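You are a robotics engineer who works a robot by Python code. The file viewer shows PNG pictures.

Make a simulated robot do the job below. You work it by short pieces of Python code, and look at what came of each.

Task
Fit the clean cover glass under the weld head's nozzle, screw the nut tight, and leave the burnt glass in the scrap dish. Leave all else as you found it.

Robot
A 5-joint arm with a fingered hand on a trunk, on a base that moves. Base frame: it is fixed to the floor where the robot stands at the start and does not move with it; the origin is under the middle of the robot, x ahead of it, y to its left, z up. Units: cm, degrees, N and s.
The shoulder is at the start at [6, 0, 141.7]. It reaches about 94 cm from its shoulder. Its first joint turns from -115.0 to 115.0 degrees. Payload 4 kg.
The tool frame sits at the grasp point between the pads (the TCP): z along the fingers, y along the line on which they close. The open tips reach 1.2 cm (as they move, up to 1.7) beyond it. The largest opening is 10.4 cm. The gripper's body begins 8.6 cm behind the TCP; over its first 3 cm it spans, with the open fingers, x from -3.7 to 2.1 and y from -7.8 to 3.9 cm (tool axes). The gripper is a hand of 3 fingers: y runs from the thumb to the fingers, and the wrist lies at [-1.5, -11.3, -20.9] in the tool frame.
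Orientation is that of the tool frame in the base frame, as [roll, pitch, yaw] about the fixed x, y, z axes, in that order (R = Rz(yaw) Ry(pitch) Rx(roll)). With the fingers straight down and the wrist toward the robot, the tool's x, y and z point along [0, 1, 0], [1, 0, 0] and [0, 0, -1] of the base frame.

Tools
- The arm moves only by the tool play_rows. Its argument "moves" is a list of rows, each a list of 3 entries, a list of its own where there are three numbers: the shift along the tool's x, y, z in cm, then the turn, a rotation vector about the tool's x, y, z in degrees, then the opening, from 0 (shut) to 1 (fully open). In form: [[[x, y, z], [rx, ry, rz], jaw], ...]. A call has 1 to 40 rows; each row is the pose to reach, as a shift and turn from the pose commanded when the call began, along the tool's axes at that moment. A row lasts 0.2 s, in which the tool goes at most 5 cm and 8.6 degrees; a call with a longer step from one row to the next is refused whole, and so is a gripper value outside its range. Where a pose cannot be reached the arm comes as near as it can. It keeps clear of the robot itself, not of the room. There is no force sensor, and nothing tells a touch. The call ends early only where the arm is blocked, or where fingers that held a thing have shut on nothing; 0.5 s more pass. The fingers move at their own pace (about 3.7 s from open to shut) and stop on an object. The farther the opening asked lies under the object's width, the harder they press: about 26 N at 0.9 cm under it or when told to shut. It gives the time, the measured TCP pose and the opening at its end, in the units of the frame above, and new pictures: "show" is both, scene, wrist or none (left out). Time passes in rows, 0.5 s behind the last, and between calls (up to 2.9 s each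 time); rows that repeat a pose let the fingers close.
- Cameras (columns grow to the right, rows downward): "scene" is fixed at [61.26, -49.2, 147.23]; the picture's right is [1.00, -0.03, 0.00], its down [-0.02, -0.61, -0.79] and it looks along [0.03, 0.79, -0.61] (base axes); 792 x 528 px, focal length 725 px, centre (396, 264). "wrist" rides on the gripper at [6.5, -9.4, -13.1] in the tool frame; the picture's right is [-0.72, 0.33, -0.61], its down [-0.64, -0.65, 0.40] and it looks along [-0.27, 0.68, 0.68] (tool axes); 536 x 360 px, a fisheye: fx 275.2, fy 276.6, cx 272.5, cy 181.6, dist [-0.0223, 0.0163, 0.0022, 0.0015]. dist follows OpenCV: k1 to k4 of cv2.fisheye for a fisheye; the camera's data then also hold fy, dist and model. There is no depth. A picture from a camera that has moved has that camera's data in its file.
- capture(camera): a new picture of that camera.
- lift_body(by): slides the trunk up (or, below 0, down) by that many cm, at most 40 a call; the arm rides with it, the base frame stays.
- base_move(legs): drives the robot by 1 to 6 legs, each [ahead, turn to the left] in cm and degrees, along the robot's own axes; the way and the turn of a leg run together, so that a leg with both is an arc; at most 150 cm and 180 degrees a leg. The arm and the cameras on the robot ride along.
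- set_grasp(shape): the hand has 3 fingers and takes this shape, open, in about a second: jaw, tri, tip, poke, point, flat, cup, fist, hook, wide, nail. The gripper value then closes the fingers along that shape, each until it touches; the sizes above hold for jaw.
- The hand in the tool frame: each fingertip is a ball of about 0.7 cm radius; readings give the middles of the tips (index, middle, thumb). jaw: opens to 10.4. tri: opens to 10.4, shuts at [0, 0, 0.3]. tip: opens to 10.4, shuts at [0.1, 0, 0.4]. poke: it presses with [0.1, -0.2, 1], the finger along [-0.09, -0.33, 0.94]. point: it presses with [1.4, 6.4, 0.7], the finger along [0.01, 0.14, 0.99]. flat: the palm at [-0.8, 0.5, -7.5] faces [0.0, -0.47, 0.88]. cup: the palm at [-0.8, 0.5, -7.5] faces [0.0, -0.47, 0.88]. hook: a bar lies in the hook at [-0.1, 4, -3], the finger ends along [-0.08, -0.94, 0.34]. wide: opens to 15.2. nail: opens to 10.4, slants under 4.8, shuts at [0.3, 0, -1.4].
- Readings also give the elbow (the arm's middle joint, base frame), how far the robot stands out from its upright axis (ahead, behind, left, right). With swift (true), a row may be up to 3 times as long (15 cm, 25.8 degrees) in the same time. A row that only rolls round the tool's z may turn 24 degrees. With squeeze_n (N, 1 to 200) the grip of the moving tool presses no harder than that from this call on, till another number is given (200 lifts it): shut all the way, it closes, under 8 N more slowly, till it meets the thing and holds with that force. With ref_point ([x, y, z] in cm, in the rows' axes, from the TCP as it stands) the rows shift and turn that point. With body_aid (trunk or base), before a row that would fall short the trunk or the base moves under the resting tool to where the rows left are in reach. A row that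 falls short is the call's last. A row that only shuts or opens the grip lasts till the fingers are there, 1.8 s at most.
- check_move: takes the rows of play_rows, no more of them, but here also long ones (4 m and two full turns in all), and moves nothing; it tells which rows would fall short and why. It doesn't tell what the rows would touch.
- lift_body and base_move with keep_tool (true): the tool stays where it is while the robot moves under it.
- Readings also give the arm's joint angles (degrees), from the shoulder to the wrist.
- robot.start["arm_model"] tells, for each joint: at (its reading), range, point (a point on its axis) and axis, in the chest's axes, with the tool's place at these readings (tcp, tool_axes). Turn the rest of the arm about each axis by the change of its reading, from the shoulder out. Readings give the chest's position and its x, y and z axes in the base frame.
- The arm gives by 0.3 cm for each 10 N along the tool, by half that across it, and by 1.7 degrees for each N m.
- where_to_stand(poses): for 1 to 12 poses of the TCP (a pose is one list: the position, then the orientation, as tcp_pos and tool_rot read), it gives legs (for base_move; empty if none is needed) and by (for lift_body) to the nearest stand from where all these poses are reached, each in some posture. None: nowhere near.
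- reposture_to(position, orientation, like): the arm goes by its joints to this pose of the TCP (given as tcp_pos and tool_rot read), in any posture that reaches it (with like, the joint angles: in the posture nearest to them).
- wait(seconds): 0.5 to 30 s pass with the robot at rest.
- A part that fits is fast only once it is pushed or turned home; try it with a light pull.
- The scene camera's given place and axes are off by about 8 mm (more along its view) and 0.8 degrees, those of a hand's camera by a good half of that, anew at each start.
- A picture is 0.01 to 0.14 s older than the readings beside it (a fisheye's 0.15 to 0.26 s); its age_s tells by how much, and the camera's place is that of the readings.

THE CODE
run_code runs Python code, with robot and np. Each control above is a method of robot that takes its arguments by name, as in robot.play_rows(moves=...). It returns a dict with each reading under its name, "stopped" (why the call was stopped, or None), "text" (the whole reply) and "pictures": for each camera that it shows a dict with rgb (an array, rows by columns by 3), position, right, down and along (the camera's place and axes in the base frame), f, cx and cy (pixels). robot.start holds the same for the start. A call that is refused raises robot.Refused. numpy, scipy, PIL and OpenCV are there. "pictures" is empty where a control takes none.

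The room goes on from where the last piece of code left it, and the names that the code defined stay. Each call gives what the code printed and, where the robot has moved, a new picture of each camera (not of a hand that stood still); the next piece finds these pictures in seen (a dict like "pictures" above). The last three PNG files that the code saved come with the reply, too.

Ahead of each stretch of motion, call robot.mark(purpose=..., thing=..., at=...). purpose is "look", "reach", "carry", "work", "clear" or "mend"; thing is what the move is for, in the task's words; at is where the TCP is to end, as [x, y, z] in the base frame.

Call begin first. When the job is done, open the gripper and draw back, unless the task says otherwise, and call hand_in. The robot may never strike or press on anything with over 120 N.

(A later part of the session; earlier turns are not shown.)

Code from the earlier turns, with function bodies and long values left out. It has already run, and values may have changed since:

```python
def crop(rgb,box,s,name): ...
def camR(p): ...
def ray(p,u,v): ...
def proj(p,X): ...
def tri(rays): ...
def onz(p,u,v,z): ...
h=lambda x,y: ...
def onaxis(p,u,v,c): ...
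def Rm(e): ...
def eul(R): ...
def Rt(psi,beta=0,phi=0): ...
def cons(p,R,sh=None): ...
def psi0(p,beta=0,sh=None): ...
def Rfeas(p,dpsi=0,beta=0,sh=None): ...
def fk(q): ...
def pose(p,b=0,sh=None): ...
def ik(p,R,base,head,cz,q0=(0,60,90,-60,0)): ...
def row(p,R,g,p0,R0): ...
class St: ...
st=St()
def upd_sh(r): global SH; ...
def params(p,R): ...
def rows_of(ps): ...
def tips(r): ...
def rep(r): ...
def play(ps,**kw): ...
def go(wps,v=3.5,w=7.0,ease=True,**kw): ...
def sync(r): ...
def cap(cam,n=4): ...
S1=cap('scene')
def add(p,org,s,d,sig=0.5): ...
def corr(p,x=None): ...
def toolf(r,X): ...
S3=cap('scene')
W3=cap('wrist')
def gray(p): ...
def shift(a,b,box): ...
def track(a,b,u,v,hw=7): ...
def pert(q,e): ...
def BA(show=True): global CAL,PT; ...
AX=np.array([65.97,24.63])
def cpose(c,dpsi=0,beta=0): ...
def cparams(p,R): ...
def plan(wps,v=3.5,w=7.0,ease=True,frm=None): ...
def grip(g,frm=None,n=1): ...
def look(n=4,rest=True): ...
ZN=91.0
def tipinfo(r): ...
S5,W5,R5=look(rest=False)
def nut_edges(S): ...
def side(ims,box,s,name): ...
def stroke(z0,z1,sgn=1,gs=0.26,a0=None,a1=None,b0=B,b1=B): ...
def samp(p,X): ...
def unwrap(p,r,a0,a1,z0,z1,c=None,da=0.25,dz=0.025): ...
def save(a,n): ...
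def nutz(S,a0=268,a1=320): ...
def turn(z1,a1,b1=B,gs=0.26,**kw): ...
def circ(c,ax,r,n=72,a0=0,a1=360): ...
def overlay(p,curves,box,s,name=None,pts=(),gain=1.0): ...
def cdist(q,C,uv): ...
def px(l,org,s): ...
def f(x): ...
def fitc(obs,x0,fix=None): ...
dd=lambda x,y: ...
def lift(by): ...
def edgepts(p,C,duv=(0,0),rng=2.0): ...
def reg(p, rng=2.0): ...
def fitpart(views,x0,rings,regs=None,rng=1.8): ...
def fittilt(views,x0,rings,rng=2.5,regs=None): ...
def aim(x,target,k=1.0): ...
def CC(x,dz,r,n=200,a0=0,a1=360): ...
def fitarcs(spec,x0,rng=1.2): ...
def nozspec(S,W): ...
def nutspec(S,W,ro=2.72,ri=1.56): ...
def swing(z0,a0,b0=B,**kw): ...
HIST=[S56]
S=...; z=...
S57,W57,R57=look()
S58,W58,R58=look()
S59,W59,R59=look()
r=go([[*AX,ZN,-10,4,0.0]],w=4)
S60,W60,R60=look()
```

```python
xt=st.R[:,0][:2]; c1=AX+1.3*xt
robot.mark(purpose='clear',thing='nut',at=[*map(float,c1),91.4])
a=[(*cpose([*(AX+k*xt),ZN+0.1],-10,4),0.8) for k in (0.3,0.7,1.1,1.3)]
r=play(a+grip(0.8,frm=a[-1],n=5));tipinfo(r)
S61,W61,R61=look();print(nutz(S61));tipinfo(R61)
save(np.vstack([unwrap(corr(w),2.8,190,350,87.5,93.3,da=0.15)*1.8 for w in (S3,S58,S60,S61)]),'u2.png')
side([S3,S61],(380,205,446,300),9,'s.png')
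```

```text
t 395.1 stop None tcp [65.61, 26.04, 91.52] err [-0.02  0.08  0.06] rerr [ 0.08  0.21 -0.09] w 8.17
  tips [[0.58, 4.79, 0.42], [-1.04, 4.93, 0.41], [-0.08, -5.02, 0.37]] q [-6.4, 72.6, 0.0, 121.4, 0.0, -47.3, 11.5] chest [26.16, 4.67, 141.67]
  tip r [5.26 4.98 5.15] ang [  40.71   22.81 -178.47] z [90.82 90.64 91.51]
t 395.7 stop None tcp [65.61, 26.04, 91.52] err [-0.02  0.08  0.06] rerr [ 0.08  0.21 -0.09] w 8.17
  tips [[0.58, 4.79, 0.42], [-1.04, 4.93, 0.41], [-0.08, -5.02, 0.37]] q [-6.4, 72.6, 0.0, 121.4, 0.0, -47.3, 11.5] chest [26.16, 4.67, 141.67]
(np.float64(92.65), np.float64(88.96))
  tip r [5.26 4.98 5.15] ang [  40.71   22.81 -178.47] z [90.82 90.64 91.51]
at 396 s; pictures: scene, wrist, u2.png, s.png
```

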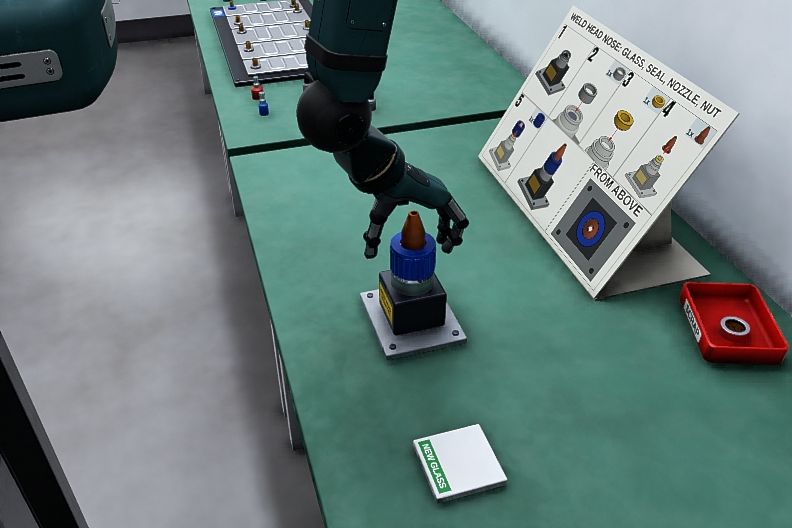

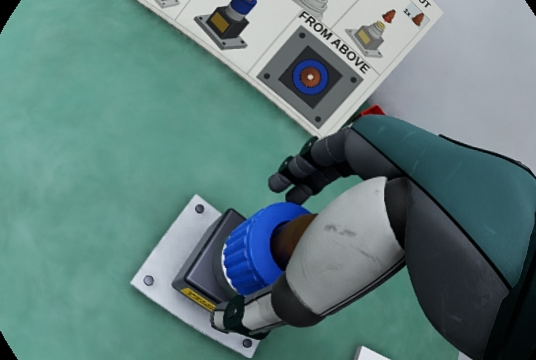

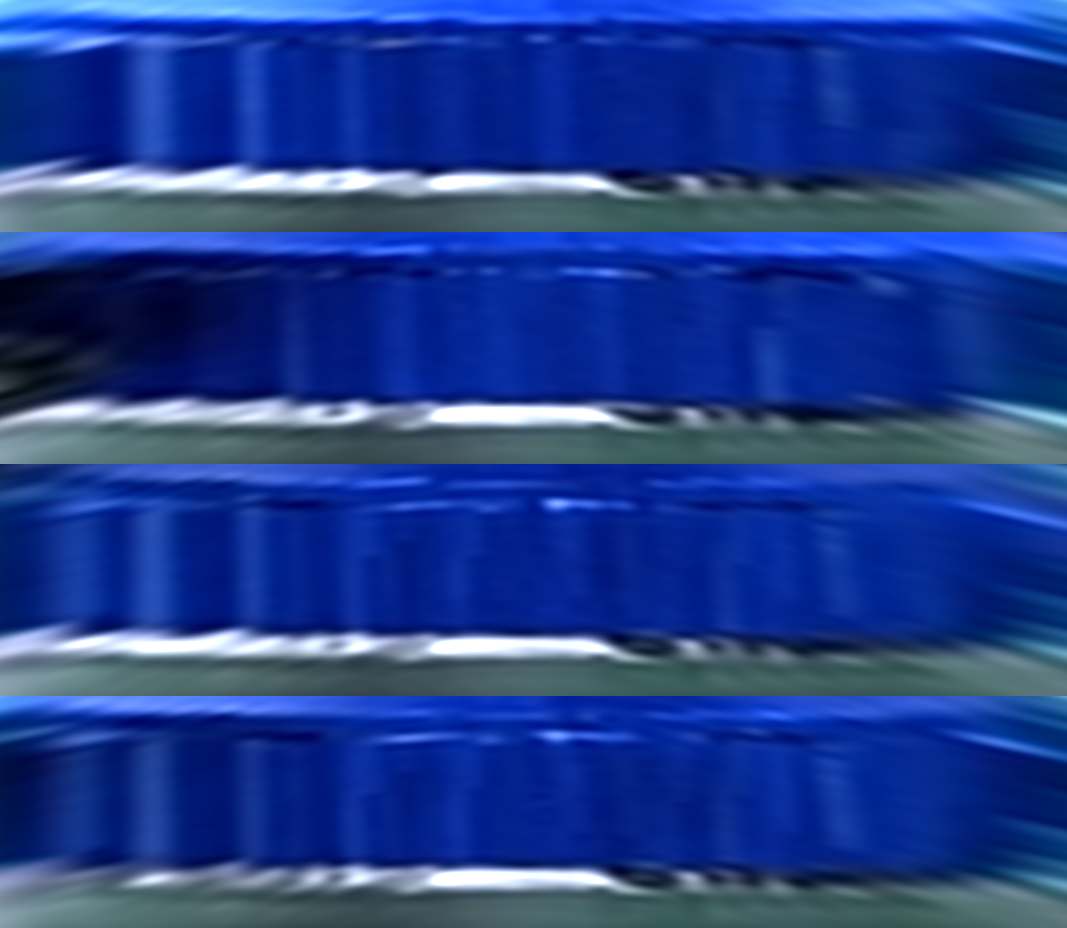

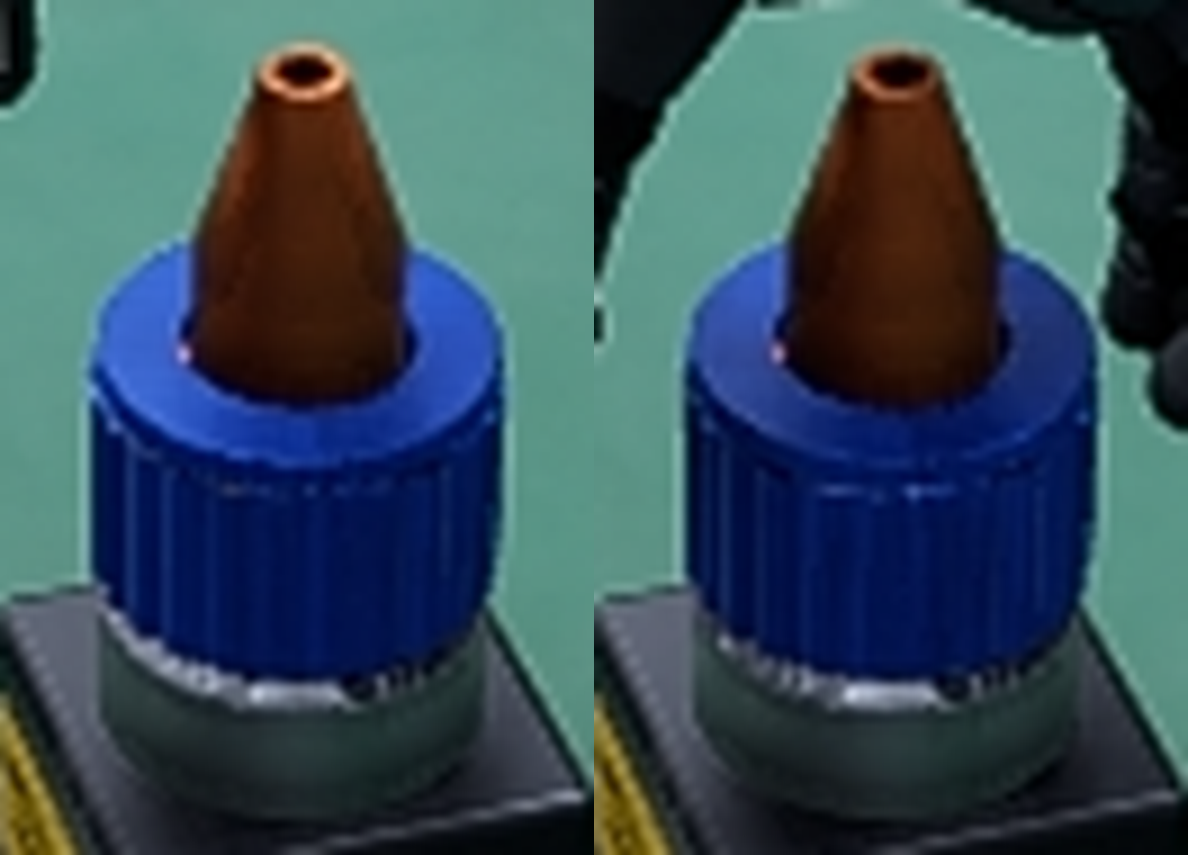

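```python
robot.mark(purpose='work',thing='nut',at=[*map(float,AX),91.3])
go([[*AX,ZN-0.05,14,2,0.68]])
xt=st.R[:,0][:2]
c=grip(0.22); d=plan([[*(AX-0.25*xt),ZN-0.05,1,2,0.22]],frm=c[-1],w=3); r=play(c+d);tipinfo(r)
S62,W62,R62=look();tipinfo(R62)
save(np.vstack([unwrap(corr(w),2.8,190,350,87.5,93.3,da=0.15)*1.8 for w in (S3,S61,S62)]),'u2.png')
```

```text
t 397.1 stop None tcp [65.81, 24.74, 91.35] err [-0.06 -0.03  0.07] rerr [-0.04  0.06  0.11] w 7.11
  tips [[0.65, 4.22, 0.42], [-1.17, 4.36, 0.44], [-0.01, -4.27, 0.33]] q [-7.1, 73.2, 0.0, 122.0, 0.0, -51.1, -15.7] chest [26.17, 4.67, 141.67]
t 399.8 stop None tcp [65.86, 25.09, 91.46] err [-0.22  0.53  0.16] rerr [-0.23 -0.34  1.38] w 4.21
  tips [[0.85, 2.86, 0.36], [-1.12, 3.17, 0.33], [-0.7, -3.23, 0.29]] q [-6.2, 73.2, 0.0, 121.7, 0.0, -50.1, -1.7] chest [26.17, 4.69, 141.67]
  tip r [3.24 3.34 3.13] ang [  51.39   16.15 -147.82] z [91.   91.05 91.28]
t 400.3 stop None tcp [65.85, 25.11, 91.47] err [-0.23  0.55  0.17] rerr [-0.32 -0.16  1.57] w 4.21
  tips [[0.85, 2.86, 0.36], [-1.04, 3.17, 0.36], [-0.47, -3.15, 0.35]] q [-6.3, 73.2, 0.0, 121.7, 0.0, -50.0, -1.7] chest [26.18, 4.67, 141.67]
  tip r [3.25 3.32 3.04] ang [  51.94   18.06 -152.22] z [91.   91.02 91.24]
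at 400 s; pictures: scene, wrist, u2.png
```

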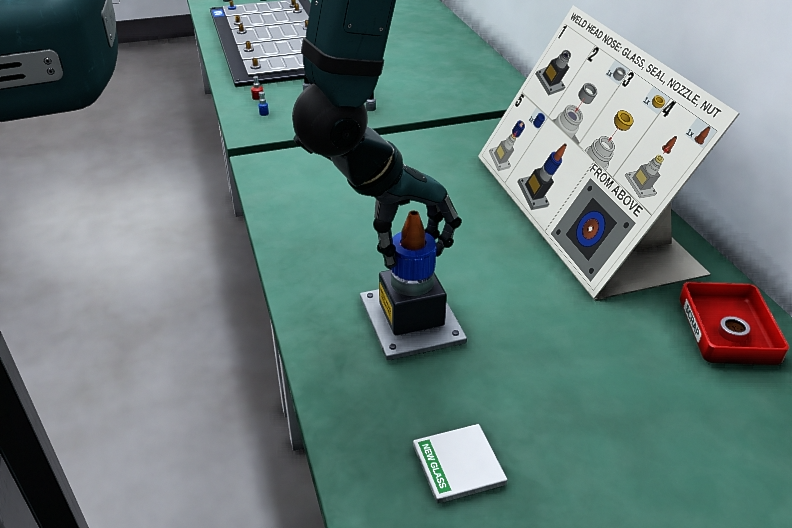

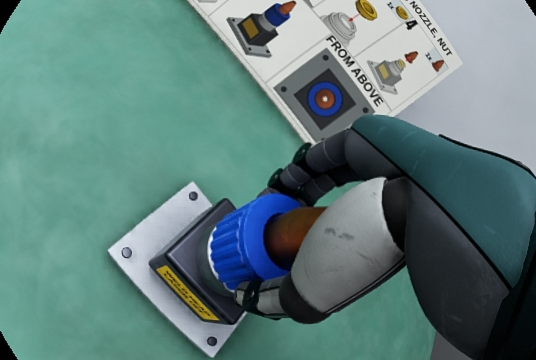

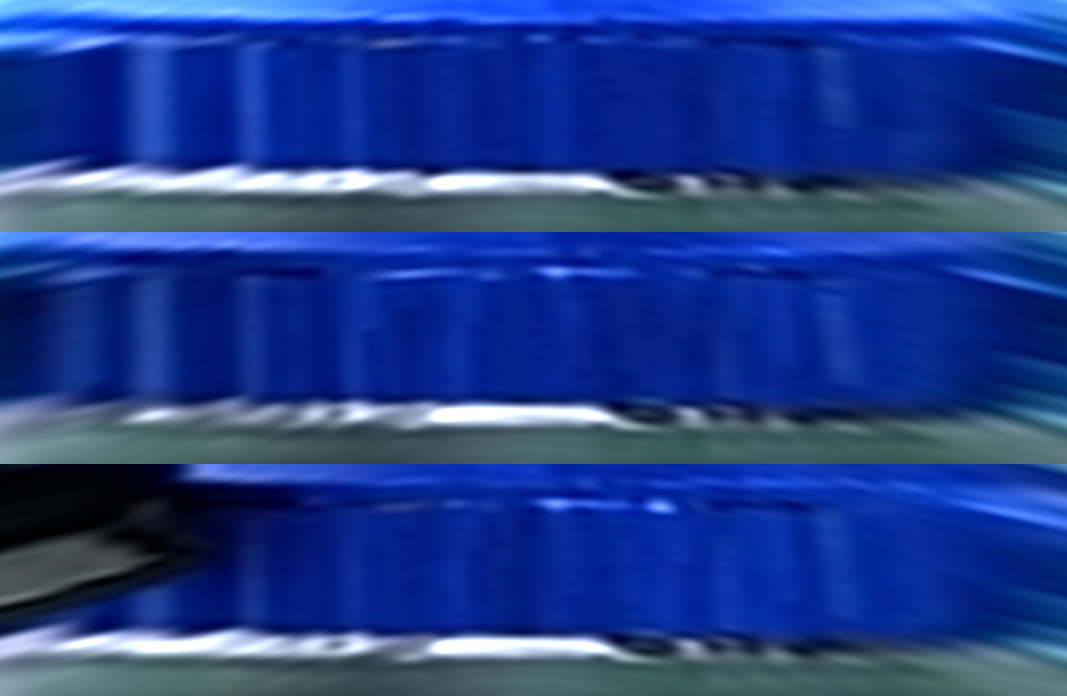

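```python
robot.mark(purpose='clear',thing='nut',at=[68.0,12.1,104.3])
play(grip(0.72))
ps=plan([[*AX,99.5,0,0,.9],[67.0,21,103,0,0,1],[68,12,104,0,0,1]],v=[2.2,3,3]);c=robot.check_move(moves=rows_of(ps))['text'];print(c)
if 'every row' in c: play(ps)
S63,W63,R63=look();print(nutz(S63),nutz(S1),nut_edges(S63),nut_edges(S1))
print('tip',shift(S1,S63,(404,206,424,226)),'plate',shift(S1,S63,(356,320,470,362)),'card',shift(S1,S63,(550,170,640,290)),'pad',shift(S1,S63,(412,436,444,504)))
side([S1,S63],(380,205,446,300),9,'s.png');crop(W63['rgb'],(20,130,200,300),6,'w.png')
save(np.vstack([unwrap(corr(w),2.8,190,350,87.5,93.3,da=0.15)*1.8 for w in (S1,S62,S63)]),'u2.png')
```

```text
t 401.6 stop None tcp [66.07, 24.47, 91.46] err [-0.01 -0.09  0.16] rerr [-0.14  0.15 -0.13] w 7.51
  tips [[0.61, 4.45, 0.33], [-1.05, 4.55, 0.4], [0.01, -4.61, 0.34]] q [-5.2, 73.0, 0.0, 121.9, 0.0, -49.7, -1.1] chest [26.16, 4.65, 141.67]
every row is in reach
fingertips at the last pose, as now bent (base frame): [[72.4, 13.1, 104.1], [72.6, 11.4, 104.1], [63.4, 11.6, 104.2]]
t 404.1 stop None tcp [67.99, 12.1, 104.59] err [ 0.   -0.02  0.24] rerr [-0.21  0.08  0.05] w 10.36
  tips [[0.69, 5.82, 0.3], [-1.02, 5.91, 0.36], [-0.04, -5.97, 0.15]] q [13.9, 49.5, 0.0, 141.4, 0.0, -47.8, -0.1] chest [26.17, 4.64, 141.67]
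t 404.6 stop None tcp [68.01, 12.06, 104.58] err [ 0.02 -0.06  0.23] rerr [-0.21  0.08  0.05] w 10.36
  tips [[0.69, 5.82, 0.3], [-1.02, 5.91, 0.36], [-0.04, -5.97, 0.15]] q [14.0, 49.5, 0.0, 141.4, 0.0, -47.8, -0.2] chest [26.16, 4.66, 141.67]
(np.float64(92.71), np.float64(88.96)) (np.float64(92.72), np.float64(88.95)) [233.81 280.92 435.63] [233.59 280.98 435.63]
tip [0.12 0.21] plate [-0.05 -0.1 ] card [0.01 0.  ] pad [0.01 0.01]
at 405 s; pictures: scene, wrist, s.png, w.png, u2.png
```

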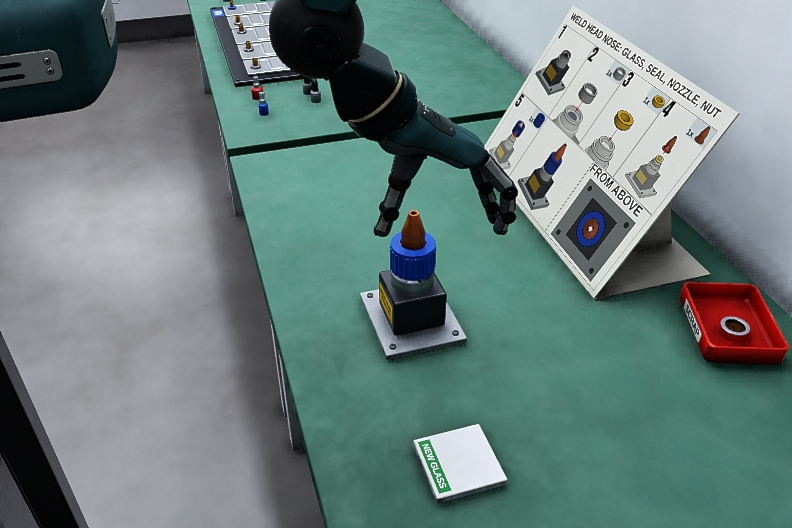

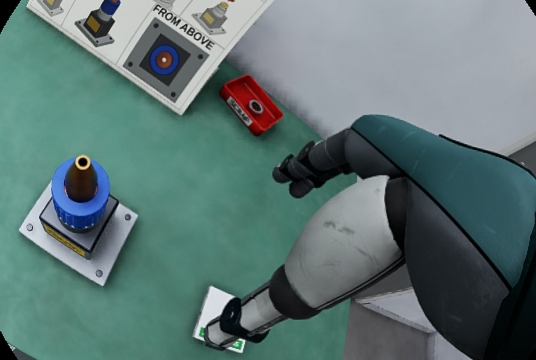

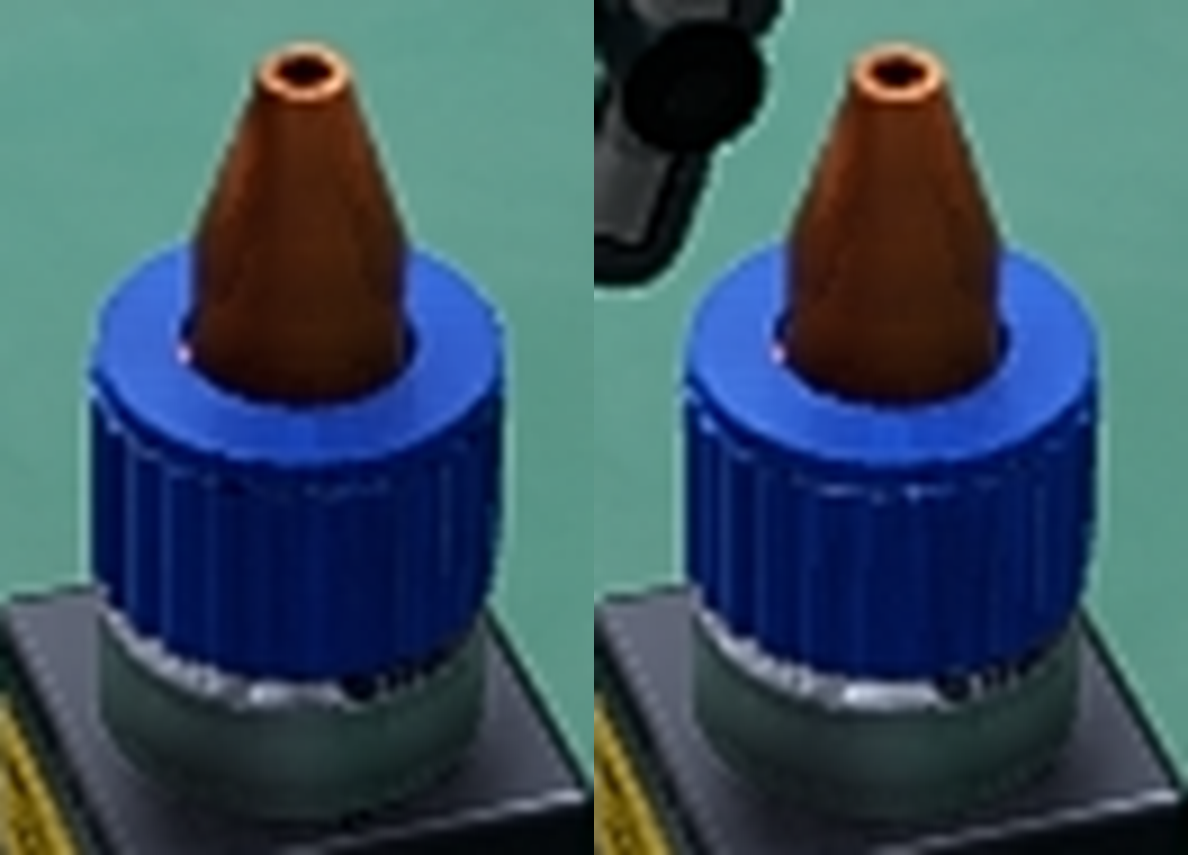

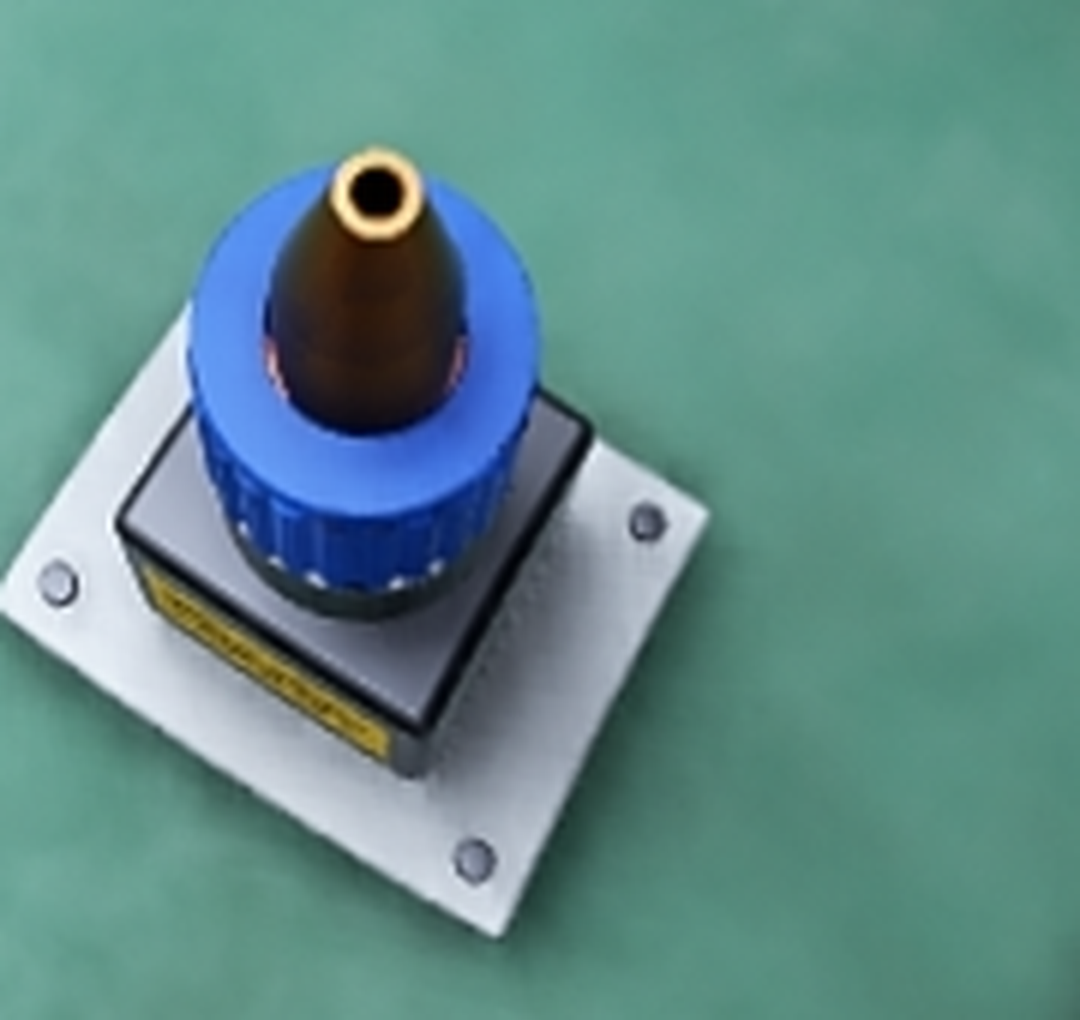

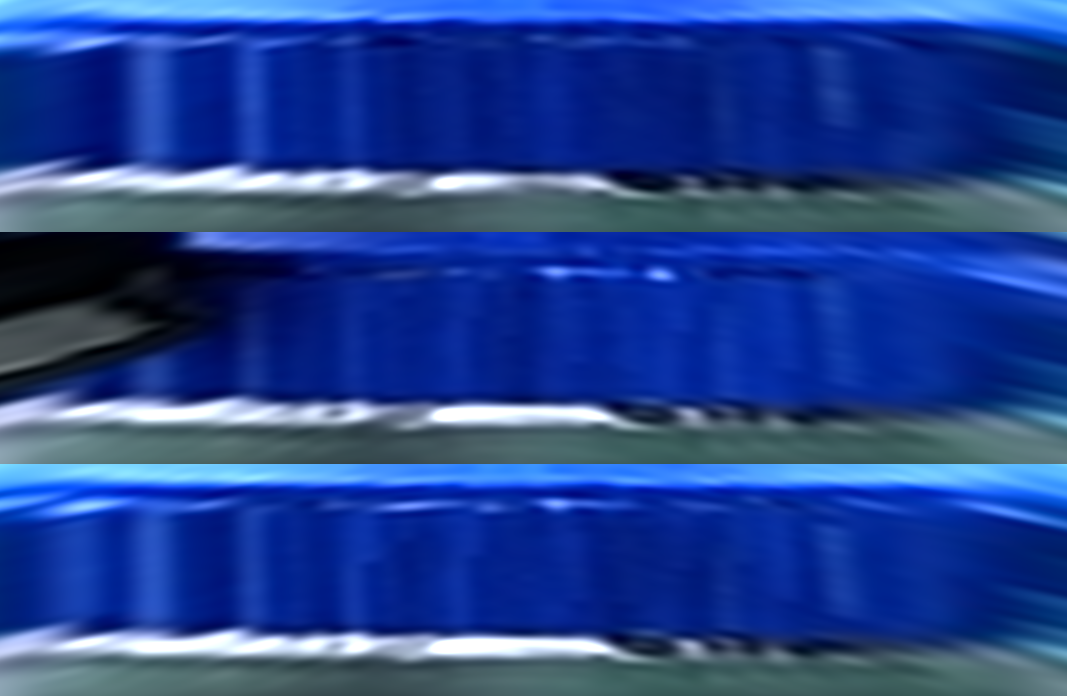

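Request:
hand_in()

```text
Handed in.
```

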